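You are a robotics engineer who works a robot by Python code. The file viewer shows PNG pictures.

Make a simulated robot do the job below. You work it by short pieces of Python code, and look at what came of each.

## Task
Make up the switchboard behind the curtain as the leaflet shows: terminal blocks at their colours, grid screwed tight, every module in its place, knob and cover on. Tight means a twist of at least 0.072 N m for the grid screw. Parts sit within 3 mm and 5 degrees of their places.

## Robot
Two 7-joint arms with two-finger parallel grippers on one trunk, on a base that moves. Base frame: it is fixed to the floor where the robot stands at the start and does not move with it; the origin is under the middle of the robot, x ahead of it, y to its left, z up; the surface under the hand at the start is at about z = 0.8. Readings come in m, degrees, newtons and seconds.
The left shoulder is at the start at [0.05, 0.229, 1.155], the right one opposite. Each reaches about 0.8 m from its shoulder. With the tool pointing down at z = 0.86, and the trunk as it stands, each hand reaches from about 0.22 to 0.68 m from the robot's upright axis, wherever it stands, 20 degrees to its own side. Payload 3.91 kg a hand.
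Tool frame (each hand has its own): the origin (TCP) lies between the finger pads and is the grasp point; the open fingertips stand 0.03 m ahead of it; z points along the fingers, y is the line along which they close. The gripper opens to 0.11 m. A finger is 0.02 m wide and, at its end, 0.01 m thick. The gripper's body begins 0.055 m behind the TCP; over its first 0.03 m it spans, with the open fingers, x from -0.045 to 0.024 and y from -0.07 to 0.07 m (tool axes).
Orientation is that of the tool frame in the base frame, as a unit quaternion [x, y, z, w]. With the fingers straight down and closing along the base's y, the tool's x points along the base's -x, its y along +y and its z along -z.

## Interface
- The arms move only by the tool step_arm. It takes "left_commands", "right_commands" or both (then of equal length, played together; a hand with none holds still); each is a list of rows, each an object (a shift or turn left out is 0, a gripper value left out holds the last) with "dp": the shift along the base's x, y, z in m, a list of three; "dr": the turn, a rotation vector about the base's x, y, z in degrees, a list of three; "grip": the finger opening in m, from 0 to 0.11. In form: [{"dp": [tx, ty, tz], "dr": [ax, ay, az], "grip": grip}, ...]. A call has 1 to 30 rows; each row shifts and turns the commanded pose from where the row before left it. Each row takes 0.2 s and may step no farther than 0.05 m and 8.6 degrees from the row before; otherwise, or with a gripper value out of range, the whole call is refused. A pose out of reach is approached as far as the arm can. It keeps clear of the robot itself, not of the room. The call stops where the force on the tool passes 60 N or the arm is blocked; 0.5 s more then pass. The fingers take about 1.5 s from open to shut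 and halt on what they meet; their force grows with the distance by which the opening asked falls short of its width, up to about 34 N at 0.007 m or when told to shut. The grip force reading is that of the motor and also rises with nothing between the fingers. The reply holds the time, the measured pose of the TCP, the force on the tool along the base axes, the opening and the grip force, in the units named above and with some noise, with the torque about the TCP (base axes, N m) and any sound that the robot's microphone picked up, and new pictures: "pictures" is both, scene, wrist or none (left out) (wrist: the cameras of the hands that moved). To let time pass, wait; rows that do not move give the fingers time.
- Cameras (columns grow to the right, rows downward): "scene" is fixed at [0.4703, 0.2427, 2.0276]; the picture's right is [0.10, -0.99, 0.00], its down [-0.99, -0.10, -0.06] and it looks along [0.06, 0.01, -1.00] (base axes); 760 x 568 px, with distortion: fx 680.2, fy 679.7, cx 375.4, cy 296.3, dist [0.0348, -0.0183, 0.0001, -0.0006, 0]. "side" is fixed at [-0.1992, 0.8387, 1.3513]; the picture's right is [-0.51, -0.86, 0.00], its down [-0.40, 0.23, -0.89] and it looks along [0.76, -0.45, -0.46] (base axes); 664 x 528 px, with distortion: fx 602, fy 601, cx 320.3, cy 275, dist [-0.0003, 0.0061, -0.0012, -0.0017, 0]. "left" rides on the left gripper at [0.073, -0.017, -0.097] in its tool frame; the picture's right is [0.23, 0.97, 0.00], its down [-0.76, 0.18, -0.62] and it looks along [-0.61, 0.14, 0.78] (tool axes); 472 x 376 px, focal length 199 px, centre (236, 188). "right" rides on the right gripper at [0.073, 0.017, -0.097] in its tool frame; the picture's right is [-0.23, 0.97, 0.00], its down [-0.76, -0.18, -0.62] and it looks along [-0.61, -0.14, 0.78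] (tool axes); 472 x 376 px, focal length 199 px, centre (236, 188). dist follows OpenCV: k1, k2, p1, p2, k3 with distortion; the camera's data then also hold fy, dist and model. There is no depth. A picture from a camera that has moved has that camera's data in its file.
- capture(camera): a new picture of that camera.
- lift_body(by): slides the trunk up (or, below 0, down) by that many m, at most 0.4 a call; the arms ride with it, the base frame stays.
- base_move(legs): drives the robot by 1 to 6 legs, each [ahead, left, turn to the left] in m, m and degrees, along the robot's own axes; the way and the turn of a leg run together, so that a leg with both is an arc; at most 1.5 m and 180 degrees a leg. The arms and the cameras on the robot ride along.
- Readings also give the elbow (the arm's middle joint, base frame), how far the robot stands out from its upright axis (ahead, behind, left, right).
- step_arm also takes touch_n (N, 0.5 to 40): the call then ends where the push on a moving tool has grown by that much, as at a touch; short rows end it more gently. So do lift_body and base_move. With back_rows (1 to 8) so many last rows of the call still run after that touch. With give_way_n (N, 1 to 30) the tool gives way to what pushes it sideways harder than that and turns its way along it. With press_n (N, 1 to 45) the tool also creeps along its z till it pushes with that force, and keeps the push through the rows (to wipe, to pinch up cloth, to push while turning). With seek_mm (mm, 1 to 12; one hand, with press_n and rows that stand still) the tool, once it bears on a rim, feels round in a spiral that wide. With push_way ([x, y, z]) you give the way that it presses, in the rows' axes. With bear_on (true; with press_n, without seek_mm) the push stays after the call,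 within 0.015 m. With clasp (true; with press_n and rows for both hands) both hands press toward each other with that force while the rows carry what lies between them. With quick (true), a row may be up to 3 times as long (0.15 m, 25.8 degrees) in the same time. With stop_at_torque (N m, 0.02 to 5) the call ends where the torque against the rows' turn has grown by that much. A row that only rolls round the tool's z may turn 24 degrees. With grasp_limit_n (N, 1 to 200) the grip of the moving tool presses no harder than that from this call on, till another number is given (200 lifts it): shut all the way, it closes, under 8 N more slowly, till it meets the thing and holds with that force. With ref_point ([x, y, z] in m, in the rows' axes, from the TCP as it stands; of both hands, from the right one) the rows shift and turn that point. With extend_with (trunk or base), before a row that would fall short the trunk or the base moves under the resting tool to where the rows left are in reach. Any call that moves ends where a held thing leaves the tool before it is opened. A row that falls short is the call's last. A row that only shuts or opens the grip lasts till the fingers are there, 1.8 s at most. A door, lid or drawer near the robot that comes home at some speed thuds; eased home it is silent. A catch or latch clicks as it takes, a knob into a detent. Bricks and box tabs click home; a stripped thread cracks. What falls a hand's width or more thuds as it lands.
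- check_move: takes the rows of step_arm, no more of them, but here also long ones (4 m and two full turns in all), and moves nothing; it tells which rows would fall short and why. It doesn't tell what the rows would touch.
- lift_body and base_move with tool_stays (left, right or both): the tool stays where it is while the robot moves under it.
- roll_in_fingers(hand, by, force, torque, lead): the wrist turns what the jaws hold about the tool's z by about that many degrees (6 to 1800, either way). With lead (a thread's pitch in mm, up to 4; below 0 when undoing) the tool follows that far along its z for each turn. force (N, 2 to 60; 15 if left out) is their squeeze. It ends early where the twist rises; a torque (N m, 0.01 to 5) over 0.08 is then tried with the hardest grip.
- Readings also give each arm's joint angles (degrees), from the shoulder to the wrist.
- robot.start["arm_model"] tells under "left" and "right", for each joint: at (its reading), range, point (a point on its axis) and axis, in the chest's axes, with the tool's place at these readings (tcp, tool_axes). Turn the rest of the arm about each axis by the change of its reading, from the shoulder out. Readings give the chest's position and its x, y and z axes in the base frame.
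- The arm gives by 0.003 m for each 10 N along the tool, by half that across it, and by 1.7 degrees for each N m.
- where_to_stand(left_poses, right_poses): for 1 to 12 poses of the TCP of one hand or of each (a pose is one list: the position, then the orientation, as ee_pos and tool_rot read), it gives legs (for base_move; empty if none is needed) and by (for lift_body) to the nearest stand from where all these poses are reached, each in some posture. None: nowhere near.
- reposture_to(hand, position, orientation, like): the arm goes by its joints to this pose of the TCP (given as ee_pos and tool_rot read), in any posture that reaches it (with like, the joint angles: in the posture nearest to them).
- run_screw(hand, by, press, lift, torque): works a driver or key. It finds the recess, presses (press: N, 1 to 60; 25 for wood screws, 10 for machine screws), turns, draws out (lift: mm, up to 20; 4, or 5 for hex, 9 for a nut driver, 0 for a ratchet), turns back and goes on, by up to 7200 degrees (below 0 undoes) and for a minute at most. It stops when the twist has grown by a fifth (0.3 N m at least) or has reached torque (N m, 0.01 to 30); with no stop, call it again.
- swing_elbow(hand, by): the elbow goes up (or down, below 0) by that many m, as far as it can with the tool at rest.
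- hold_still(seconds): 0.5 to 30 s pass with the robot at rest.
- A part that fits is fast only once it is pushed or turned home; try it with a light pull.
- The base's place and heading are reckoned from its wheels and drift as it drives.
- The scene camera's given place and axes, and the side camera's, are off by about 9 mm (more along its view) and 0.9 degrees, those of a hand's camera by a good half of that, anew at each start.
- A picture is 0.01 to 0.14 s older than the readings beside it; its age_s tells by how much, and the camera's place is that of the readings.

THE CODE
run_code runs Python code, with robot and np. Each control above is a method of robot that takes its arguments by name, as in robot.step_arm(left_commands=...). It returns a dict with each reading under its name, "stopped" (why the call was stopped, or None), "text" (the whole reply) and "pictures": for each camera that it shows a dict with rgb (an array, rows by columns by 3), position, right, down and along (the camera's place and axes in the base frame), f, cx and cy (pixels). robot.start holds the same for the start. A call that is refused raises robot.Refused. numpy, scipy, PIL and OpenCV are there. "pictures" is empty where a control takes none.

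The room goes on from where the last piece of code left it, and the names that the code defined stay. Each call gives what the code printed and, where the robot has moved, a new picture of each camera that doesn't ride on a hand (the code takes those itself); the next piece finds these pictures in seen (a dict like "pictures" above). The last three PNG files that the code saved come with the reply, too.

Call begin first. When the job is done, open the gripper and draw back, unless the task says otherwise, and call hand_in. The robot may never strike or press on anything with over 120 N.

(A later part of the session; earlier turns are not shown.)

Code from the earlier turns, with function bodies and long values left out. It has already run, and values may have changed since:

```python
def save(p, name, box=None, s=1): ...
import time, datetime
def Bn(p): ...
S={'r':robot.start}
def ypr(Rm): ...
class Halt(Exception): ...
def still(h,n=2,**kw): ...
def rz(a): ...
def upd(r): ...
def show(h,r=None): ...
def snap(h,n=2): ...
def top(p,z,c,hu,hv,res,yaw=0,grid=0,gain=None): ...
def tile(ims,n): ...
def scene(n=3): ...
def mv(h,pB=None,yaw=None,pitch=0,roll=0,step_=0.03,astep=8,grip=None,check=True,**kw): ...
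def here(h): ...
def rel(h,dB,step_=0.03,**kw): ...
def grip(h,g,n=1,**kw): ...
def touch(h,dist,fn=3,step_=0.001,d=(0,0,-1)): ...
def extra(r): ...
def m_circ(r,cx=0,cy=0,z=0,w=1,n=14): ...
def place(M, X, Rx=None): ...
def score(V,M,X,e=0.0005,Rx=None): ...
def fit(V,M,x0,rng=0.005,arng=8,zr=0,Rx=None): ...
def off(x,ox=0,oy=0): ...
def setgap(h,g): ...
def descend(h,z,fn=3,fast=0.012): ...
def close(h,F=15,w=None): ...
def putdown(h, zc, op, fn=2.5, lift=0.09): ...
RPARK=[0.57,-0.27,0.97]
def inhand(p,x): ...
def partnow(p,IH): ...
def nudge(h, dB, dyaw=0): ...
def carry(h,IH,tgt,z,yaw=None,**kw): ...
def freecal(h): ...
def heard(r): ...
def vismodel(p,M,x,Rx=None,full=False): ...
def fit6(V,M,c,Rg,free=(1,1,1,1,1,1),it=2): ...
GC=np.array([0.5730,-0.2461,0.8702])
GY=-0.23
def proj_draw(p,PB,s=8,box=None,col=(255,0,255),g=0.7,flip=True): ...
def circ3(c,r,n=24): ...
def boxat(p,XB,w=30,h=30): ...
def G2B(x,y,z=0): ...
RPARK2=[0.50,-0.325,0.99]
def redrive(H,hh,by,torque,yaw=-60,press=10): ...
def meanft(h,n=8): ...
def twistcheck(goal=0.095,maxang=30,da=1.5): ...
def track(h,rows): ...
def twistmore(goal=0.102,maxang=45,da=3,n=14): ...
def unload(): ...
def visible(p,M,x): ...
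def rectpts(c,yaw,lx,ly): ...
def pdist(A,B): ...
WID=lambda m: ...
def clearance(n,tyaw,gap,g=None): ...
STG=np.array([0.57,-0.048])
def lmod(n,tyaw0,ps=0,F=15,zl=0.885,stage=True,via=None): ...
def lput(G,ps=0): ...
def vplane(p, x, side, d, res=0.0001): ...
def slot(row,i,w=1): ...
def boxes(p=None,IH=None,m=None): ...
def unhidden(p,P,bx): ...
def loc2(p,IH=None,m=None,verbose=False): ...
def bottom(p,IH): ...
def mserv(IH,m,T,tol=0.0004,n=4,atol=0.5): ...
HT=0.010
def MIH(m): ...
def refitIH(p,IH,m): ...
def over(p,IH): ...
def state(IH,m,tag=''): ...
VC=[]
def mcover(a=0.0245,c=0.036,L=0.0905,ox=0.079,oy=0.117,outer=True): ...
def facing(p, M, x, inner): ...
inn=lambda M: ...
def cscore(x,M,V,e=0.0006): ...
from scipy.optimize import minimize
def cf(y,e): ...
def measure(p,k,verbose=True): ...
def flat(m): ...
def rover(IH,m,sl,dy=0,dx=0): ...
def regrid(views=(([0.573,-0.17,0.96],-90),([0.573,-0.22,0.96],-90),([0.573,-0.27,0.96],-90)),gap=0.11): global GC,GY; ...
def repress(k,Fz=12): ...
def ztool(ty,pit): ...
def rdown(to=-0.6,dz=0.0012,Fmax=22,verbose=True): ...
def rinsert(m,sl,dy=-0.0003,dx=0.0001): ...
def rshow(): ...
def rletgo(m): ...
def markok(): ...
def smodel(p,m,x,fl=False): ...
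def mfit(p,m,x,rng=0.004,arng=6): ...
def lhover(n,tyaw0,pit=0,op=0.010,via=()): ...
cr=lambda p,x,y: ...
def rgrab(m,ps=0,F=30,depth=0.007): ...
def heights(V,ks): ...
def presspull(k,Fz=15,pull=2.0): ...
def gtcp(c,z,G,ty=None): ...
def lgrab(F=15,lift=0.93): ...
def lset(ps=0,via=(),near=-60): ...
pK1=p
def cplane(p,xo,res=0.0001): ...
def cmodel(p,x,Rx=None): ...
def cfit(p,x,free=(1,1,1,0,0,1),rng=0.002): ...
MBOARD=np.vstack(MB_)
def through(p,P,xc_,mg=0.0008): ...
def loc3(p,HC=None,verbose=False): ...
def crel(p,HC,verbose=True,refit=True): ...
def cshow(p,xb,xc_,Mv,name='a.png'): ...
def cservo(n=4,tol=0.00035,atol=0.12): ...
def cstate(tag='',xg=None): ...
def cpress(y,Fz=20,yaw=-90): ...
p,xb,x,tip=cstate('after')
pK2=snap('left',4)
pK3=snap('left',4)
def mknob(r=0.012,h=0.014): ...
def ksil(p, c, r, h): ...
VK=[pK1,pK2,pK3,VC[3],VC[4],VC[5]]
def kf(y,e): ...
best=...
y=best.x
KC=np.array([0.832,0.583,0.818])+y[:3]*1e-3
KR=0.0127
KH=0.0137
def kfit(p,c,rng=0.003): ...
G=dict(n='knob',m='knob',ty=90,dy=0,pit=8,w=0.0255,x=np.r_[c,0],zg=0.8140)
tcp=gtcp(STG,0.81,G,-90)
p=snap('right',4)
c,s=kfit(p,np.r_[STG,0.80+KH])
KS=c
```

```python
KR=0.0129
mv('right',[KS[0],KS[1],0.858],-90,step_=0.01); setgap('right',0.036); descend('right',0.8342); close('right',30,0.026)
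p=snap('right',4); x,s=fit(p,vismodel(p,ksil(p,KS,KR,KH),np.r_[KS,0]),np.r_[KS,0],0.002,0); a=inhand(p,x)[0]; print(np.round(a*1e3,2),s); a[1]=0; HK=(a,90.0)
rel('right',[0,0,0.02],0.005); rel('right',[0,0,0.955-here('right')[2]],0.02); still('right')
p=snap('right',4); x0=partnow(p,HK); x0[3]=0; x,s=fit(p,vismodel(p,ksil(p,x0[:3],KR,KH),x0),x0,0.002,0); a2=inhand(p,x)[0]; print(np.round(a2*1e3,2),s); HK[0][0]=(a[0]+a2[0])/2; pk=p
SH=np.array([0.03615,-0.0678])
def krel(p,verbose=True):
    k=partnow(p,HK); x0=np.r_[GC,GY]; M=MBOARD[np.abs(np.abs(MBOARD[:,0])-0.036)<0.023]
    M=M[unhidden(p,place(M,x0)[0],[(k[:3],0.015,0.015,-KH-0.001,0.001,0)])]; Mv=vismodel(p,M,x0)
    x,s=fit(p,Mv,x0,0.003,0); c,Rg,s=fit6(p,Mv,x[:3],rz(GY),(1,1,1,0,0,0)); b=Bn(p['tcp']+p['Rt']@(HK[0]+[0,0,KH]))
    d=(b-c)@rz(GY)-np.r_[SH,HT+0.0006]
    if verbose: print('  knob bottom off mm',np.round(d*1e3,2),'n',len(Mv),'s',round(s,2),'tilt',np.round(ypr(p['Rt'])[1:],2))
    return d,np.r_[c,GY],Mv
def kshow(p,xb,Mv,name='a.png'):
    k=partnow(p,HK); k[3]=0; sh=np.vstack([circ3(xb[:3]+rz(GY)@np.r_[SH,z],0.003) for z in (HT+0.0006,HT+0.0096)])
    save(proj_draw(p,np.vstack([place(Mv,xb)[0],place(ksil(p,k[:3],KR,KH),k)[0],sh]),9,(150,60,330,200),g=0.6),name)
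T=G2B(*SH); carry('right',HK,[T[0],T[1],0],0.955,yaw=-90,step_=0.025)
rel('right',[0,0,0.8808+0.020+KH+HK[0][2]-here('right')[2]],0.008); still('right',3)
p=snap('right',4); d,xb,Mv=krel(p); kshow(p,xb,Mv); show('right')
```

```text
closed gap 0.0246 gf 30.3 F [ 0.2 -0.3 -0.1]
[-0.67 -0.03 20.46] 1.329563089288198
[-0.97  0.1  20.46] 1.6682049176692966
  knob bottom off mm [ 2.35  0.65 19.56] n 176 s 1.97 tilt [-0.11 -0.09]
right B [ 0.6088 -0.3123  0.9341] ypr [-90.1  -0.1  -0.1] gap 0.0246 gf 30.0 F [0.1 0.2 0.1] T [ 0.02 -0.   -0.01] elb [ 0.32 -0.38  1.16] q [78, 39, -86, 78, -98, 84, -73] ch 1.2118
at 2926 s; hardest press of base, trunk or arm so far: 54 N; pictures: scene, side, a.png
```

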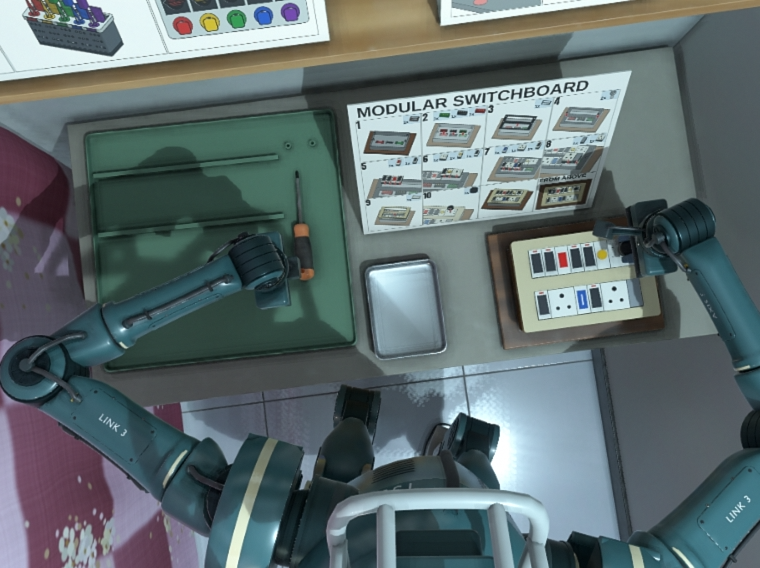

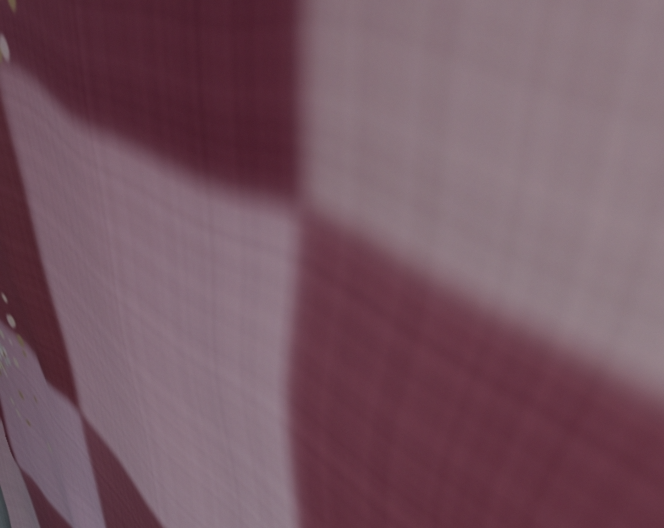

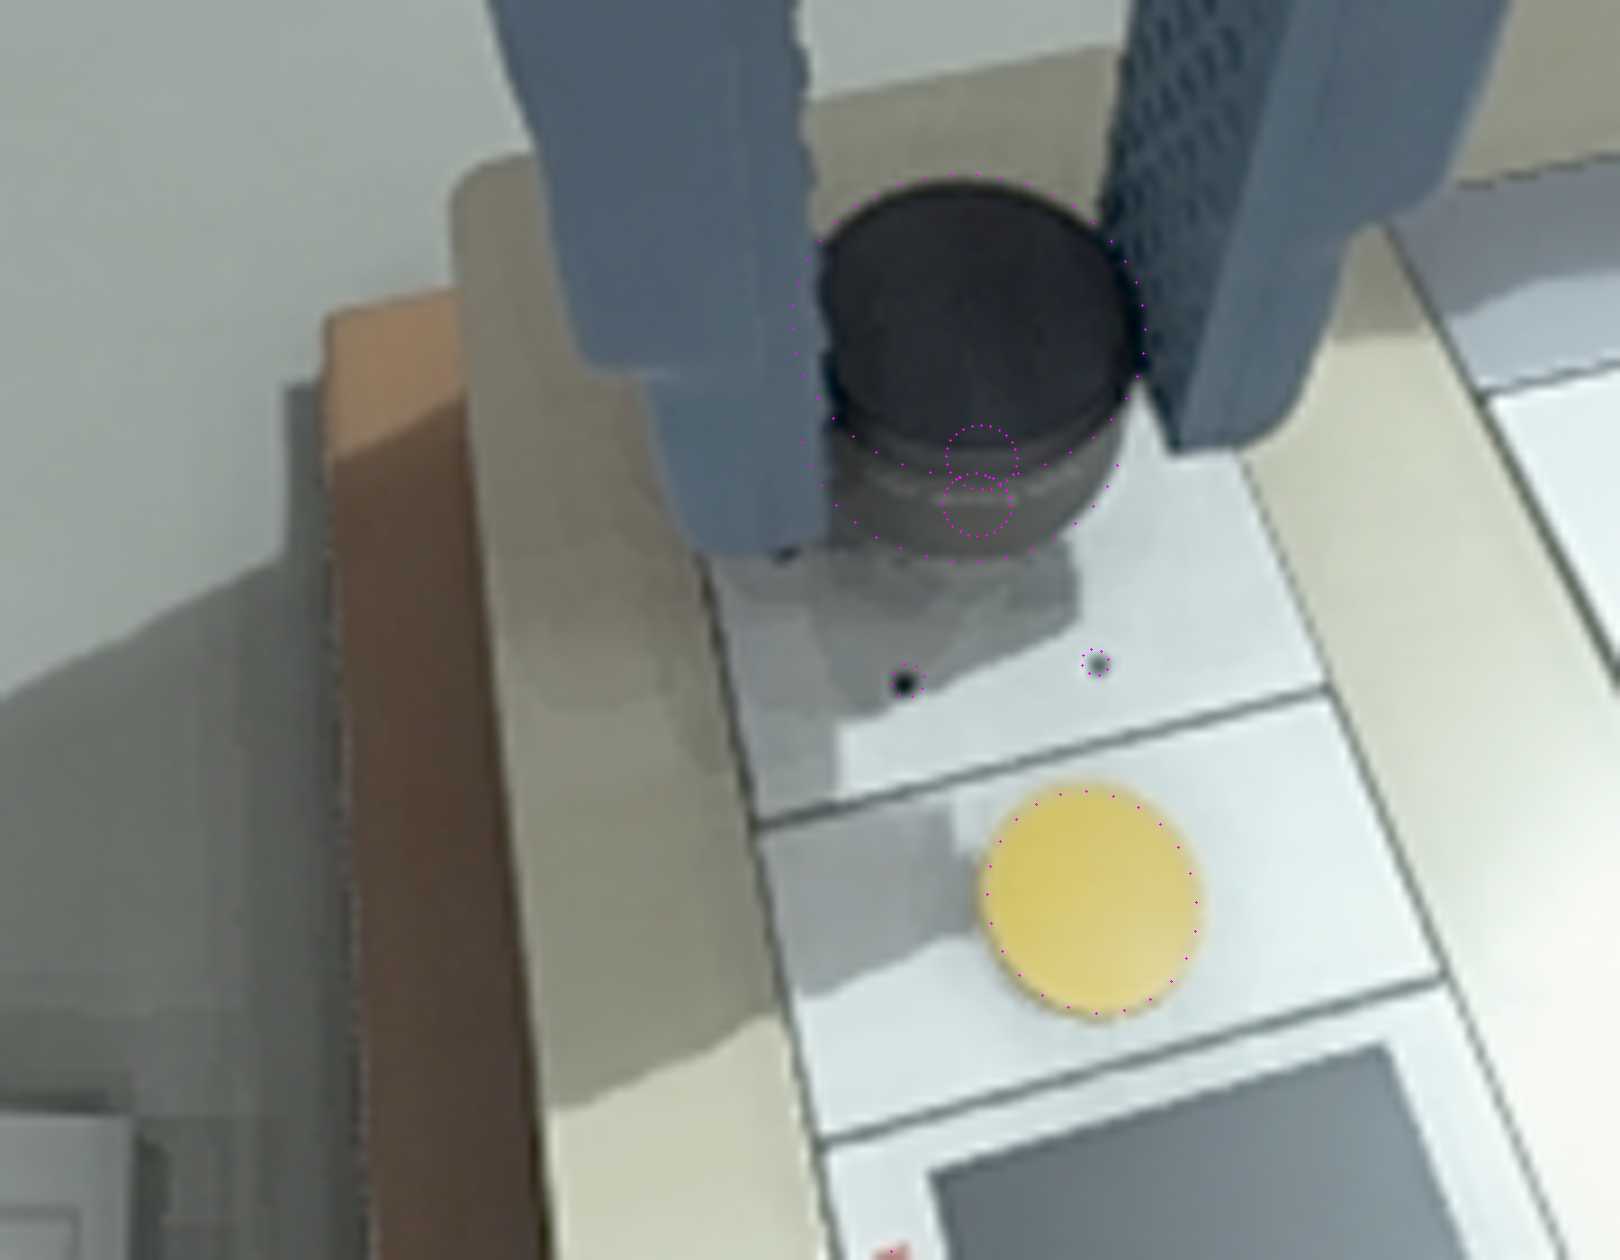

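```python
nudge('right',-d[:2]*0.75); rel('right',[0,0,-0.005],0.0017); still('right')
for i in range(4):
    p=snap('right',2); d,xb,Mv=krel(p); k=np.linalg.norm(d[:2])
    if k<0.0005: break
    nudge('right',-d[:2]*max(0.45,(k-0.0006)/k))
F0=Bn(still('right',4)['right_mean force']); F=F0; hs=[]
def kstep(dz,fb=0.45):
    global d,F,hs,p,xb,Mv
    c=np.clip(-d[:2]*fb+(F-F0)[:2]/3400*0.6*(abs(F[2]-F0[2])>1),-0.0004,0.0004); r=rel('right',[c[0],c[1],-dz],0.0007); h=heard(r); r=still('right',3); h+=heard(r); hs+=h; F=Bn(r['right_mean force'])
    p=snap('right',2); d,xb,Mv=krel(p,False); print('off',np.round(d*1e3,2),'F',np.round(F-F0,1),h)
for i in range(24):
    kstep(0.0009)
    if F[2]-F0[2]>4.5 or hs or d[2]<-0.0005: break
kshow(p,xb,Mv)
```

```text
knob bottom off mm [-0.35 -0.08 14.52] n 173 s 1.96 tilt [-0.1  -0.09]
off [-1.33 -0.01 14.5 ] F [-0.3  0.7 -0.3] []
off [-0.59 -1.15 12.44] F [-0.3  0.3 -0.4] []
off [-0.05 -0.91 12.38] F [ 0.   0.4 -0.1] []
off [ 0.11  0.02 10.16] F [-0.2  0.4 -0.1] []
off [ 0.3   1.12 10.32] F [ 0.1 -0.  -0. ] []
off [ 0.13 -0.04  9.32] F [-0.5  0.3  0.1] []
off [0.2  0.57 7.82] F [-0.9 -0.7  1.3] []
off [-0.03  0.36  6.45] F [-0.6 -0.5  1.4] []
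off [0.11 0.4  5.53] F [-0.5  0.4 -0.1] []
off [0.01 0.39 4.36] F [-0.3  0.7 -0.3] []
off [-0.13 -0.72  4.33] F [-0.3  0.5  0.1] []
off [-0.02  0.37  2.8 ] F [-0.1  0.4 -0.4] []
off [-0.14 -0.75  1.82] F [-0.1  0.4 -0.5] []
off [-0.77 -0.36  1.12] F [0.3 0.5 0.1] []
off [-0.73 -0.36  0.11] F [ 0.1  0.3 -0.2] []
   >> heard: snap
off [-0.19 -0.15  0.17] F [-2.   0.6  2.7] ['snap']
at 2951 s; hardest press of base, trunk or arm so far: 54 N; pictures: scene, side, a.png
```

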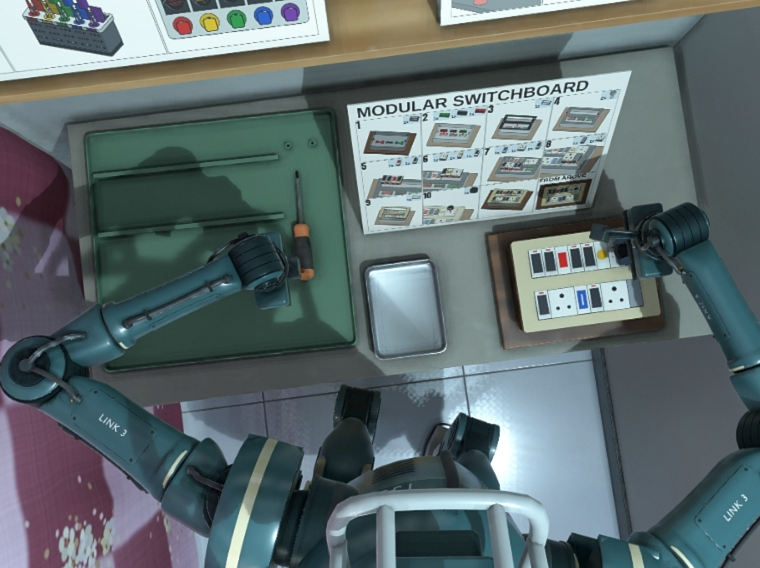

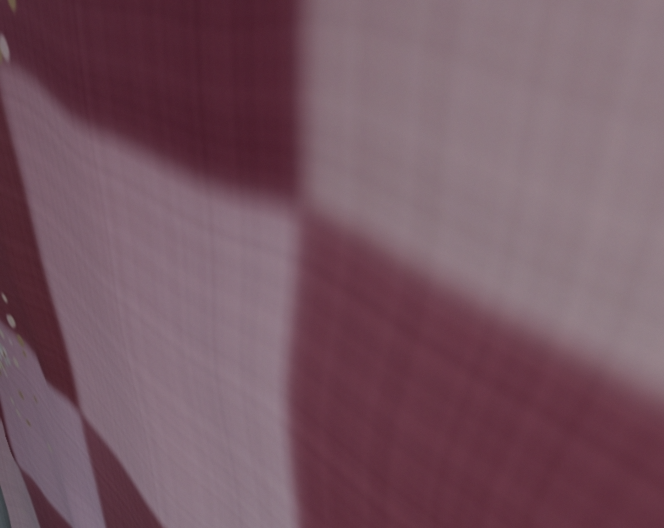

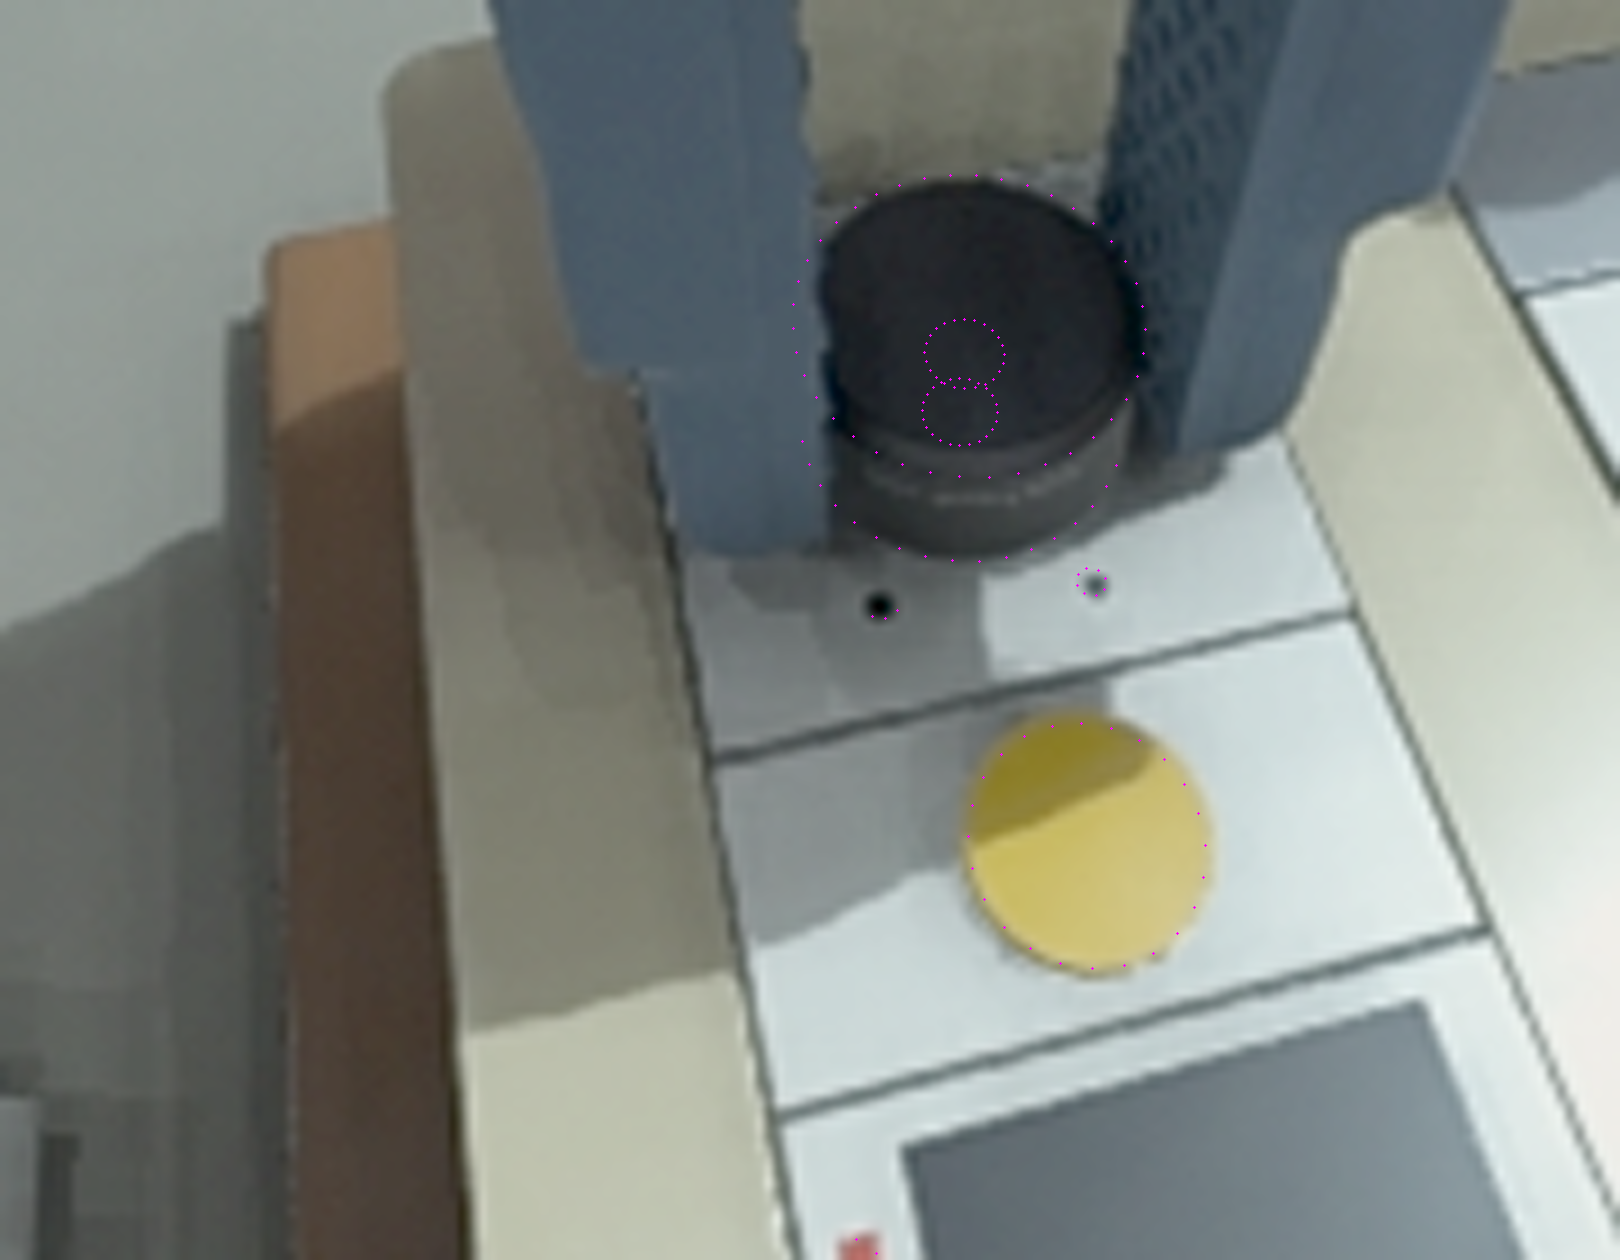

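```python
for i in range(8):
    kstep(0.0015,0)
    if F[2]-F0[2]>12: break
rel('right',[0,0,(F[2]-F0[2]-4)/1800],0.001); grip('right',0.036,1); rel('right',[0,0,0.02],0.005); rel('right',[0,0,0.03],0.015); freecal('right')
VF=[]
for pB in ([0.555,-0.30,0.985],[0.555,-0.245,1.02],[0.555,-0.19,1.0]):
    mv('right',pB,-90,grip=0.11); setgap('right',0.11); still('right'); p=snap('right',4); xb,Mv=loc3(p,verbose=True); VF.append((p,xb))
    x,Rg,s=cfit(p,np.r_[xb[:2]+[0.0003,0],xb[2]+0.009,xb[3]],(1,1,0,0,0,1),0); print('cover',np.round((x[:3]-xb[:3])*1e3,1),round(x[3]-xb[3],2))
p,xb=VF[0]; k0=xb[:3]+rz(xb[3])@np.r_[SH,HT+0.0006+KH]; c,s=kfit(p,k0,0.002); print('knob off',np.round((c-k0)*1e3,1),s)
p,xb=VF[1]; save(top(p,xb[2]+0.01,xb,0.095,0.135,0.00016,yaw=xb[3],gain=0.7),'a.png')
mv('right',RPARK2,-20,10)
mv('left',[0.571,0.08,0.97],-90,45,grip=0.11); mv('left',[0.571,-0.01,0.955],-90,62); still('left'); pl=snap('left',4)
save(proj_draw(pl,None,9,boxat(pl,G2B(0,0.03,-0.005),100,65)),'b.png')
mv('left',[0.60,0.12,0.98],-90,30); mv('left',[0.62,0.30,1.0],-45,0)
```

```text
off [-0.15 -0.13  0.22] F [-1.2 -1.8  6.1] []
off [-0.14 -0.14  0.22] F [-1.8 -0.2  7.3] []
off [-0.14 -0.16  0.22] F [-2.8 -0.  10.8] []
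off [-0.2  -0.21  0.24] F [-1.3 -0.7 12.2] []
  board mm [ 0.1   0.02 -0.21] yaw 0.17 n 429 s 1.91
cover [-0.4 -0.1  9. ] 0.36
  board mm [ 0.19 -0.01 -0.83] yaw 0.04 n 679 s 1.8
cover [-0.5 -0.1  9. ] -0.12
  board mm [-0.54 -0.37 -1.3 ] yaw -0.01 n 723 s 1.78
cover [-0.5  0.8  9. ] 0.04
knob off [-0.2 -0.2  0. ] 1.4006901463485502
at 2976 s; hardest press of base, trunk or arm so far: 54 N; pictures: scene, side, a.png, b.png
```

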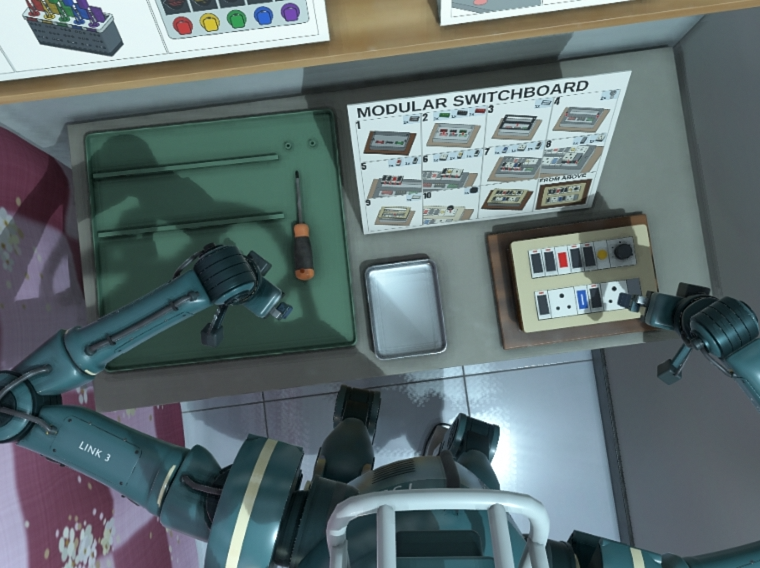

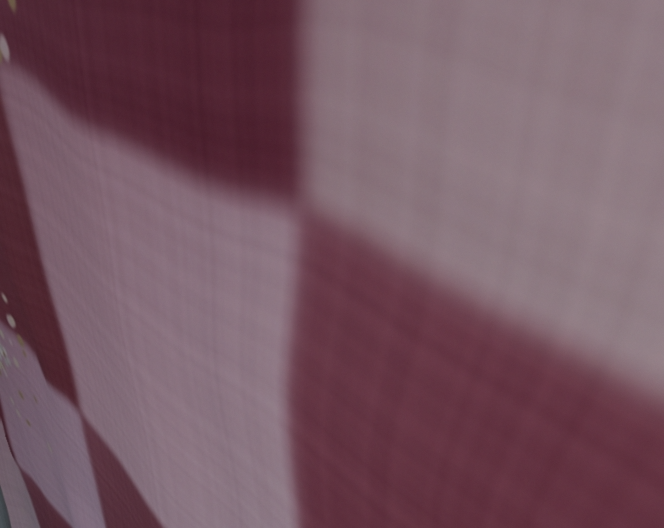

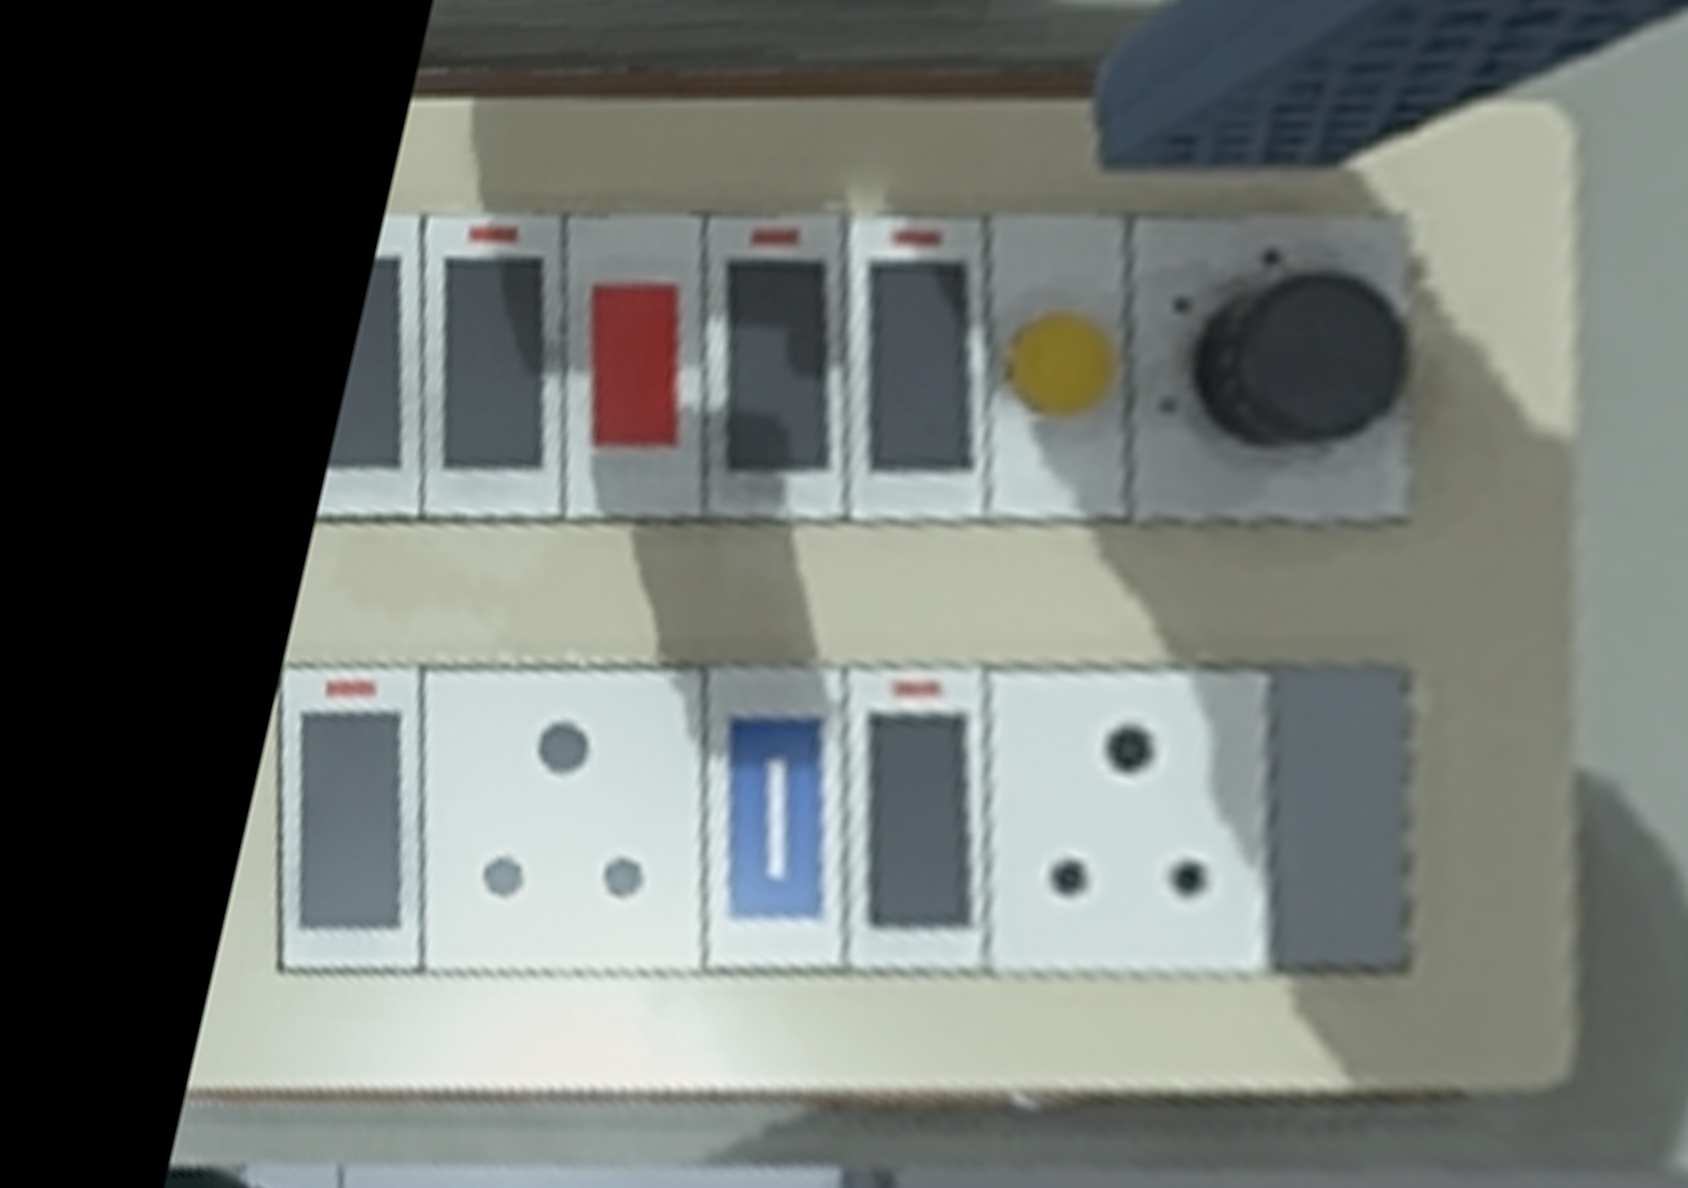

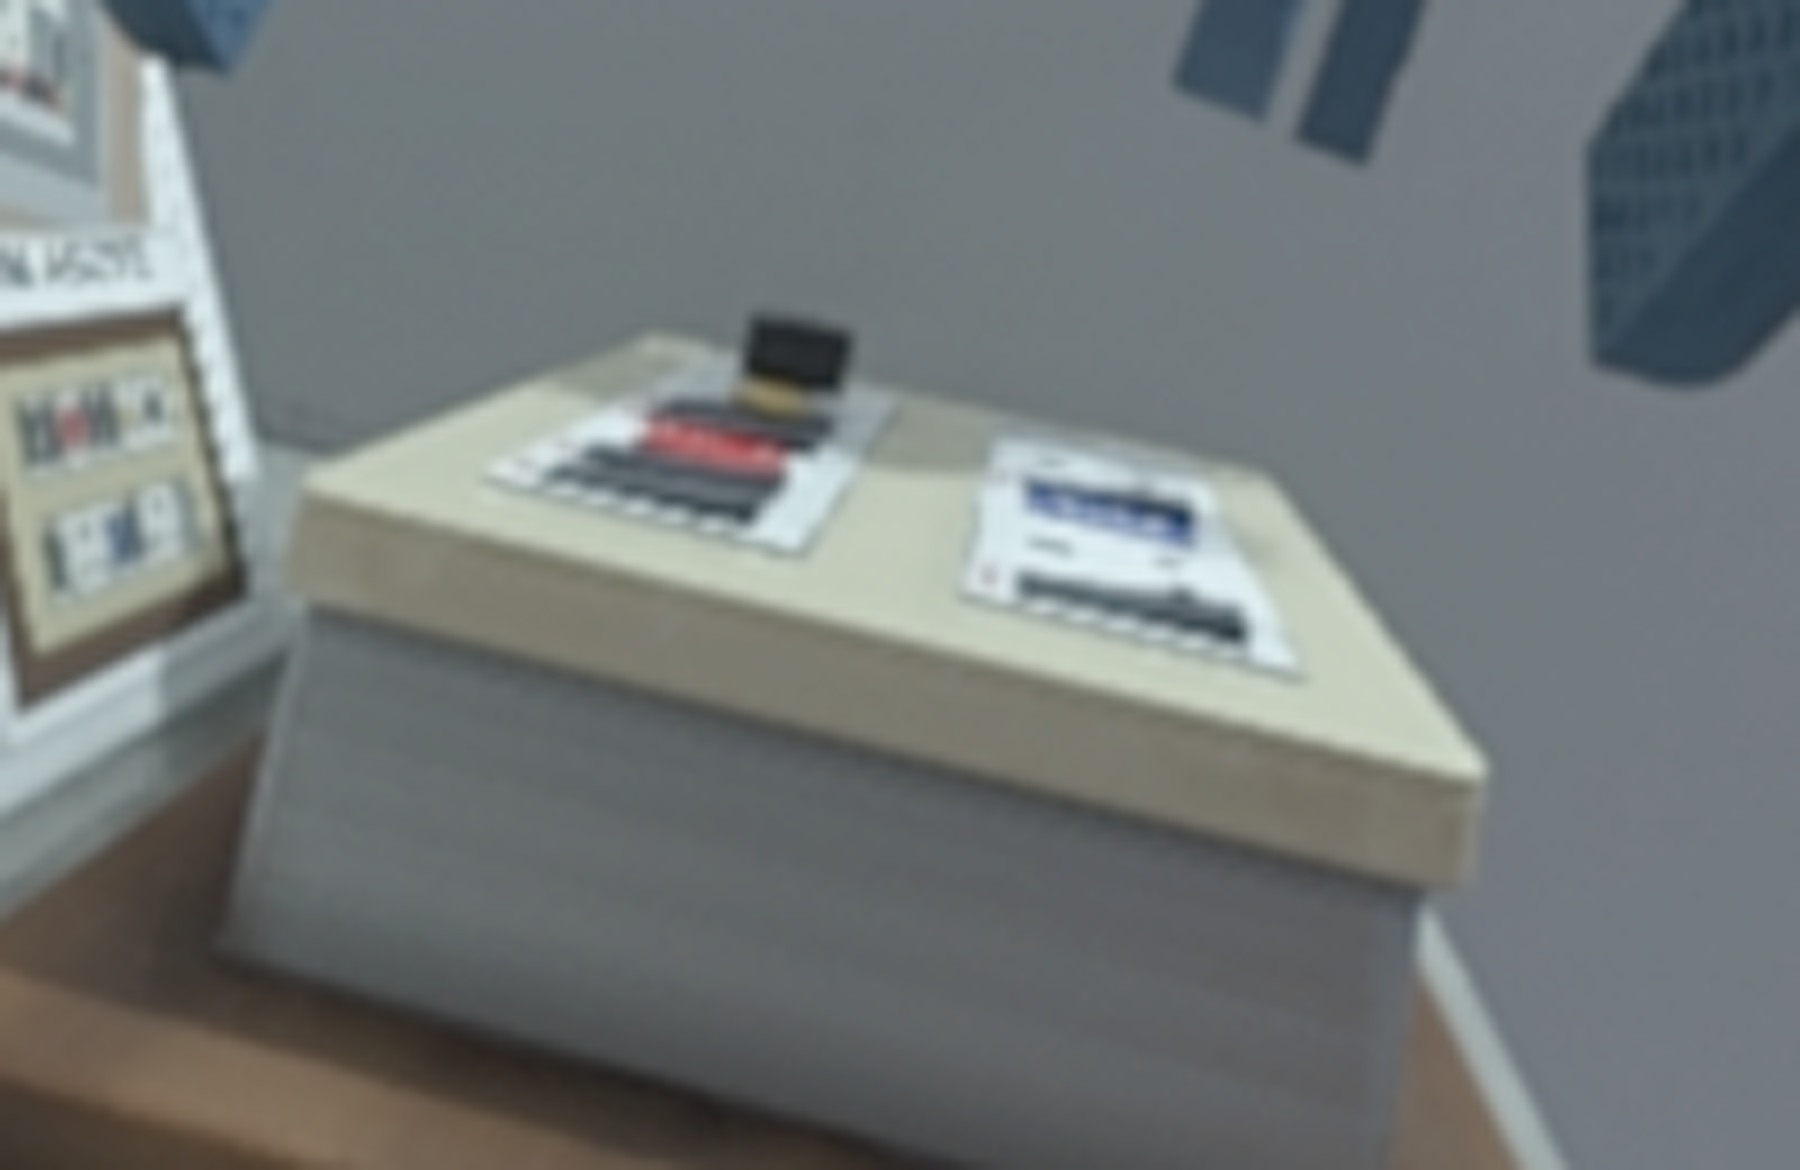

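```python
show('left'); show('right')
mv('left',[0.68,0.30,1.02],-45,0,step_=0.02)
mv('right',[0.55,-0.20,1.02],-60,0,step_=0.02); mv('right',[0.54,-0.02,1.06],-60,0,step_=0.02)
r=upd(robot.hold_still(seconds=2)); extra(r); show('left'); show('right')
sc_=scene(); save(top(sc_,0.88,GC,0.13,0.19,0.0003,gain=0.8),'a.png'); print(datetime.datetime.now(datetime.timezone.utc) if hasattr(datetime,'datetime') else '')
```

```text
left B [0.6202 0.2999 1.0019] ypr [-45.    0.3   0.1] gap 0.1097 gf 0.0 F [-0.2  0.3  0.4] T [-0.01  0.02  0.  ] elb [0.49 0.57 1.2 ] q [64, 85, -67, 132, 86, -88, 24] ch 1.2127
right B [ 0.5003 -0.3258  0.9891] ypr [-20.    9.9   0.1] gap 0.1097 gf 0.0 F [-0.5  0.9 -0.5] T [ 0.02  0.01 -0.04] elb [ 0.19 -0.43  1.19] q [80, 65, -85, 113, -102, 81, -134] ch 1.2127
left B [0.68   0.3007 1.0208] ypr [-45.1   0.    0.4] gap 0.1097 gf 0.0 F [-0.6 -0.2  0.9] T [-0.04  0.03 -0.02] elb [0.52 0.55 1.2 ] q [69, 79, -69, 119, 87, -93, 16] ch 1.2181
right B [ 0.5395 -0.0203  1.0597] ypr [-59.9   0.    0.4] gap 0.1097 gf 0.0 F [ 0.6 -0.5 -0.4] T [ 0.01 -0.    0.02] elb [ 0.42 -0.29  1.21] q [88, 16, -82, 108, -90, 97, -50] ch 1.2181
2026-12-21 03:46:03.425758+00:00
at 2983 s; hardest press of base, trunk or arm so far: 54 N; pictures: scene, side, a.png
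```

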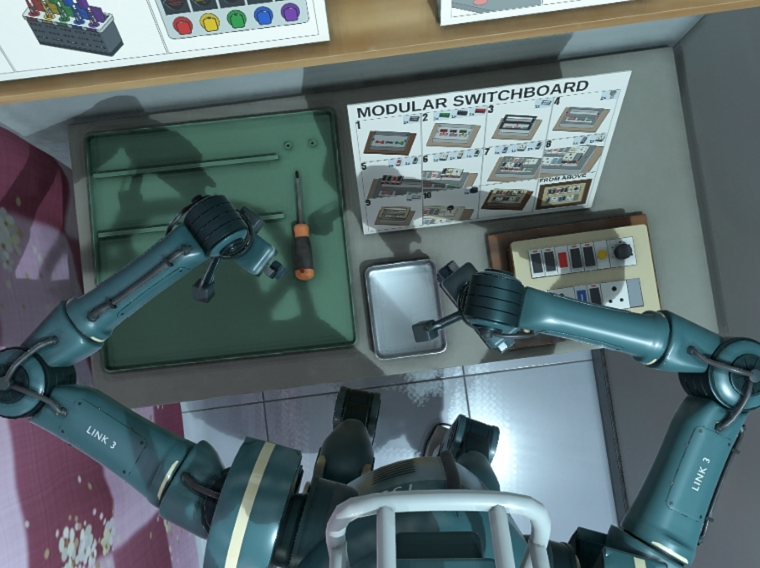

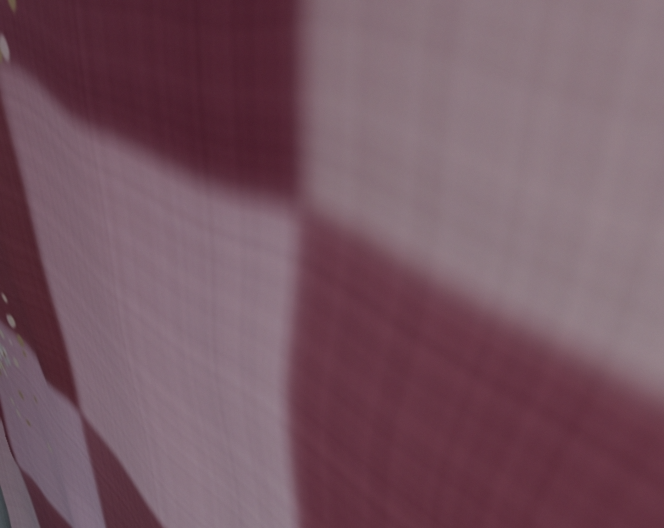

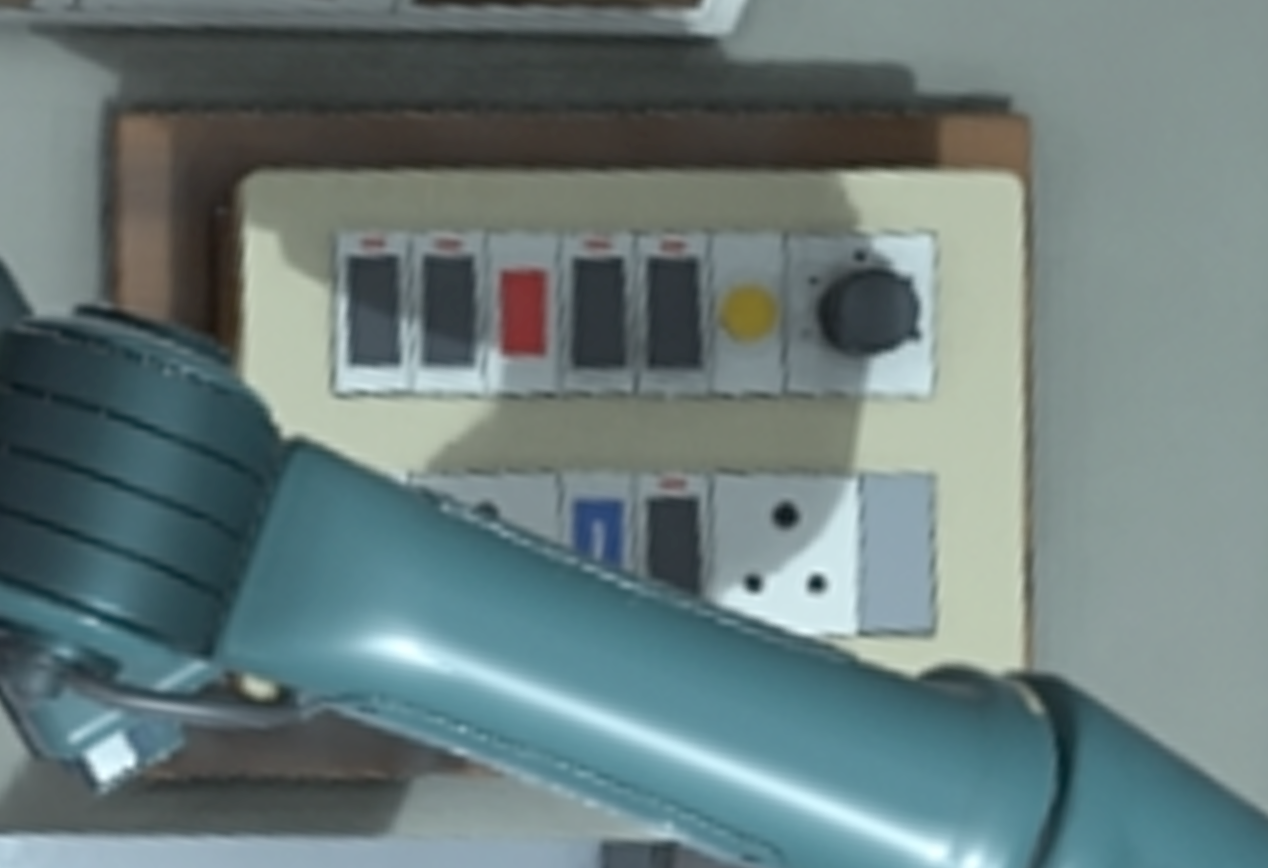

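Request:
hand_in()

```text
Handed in.
```

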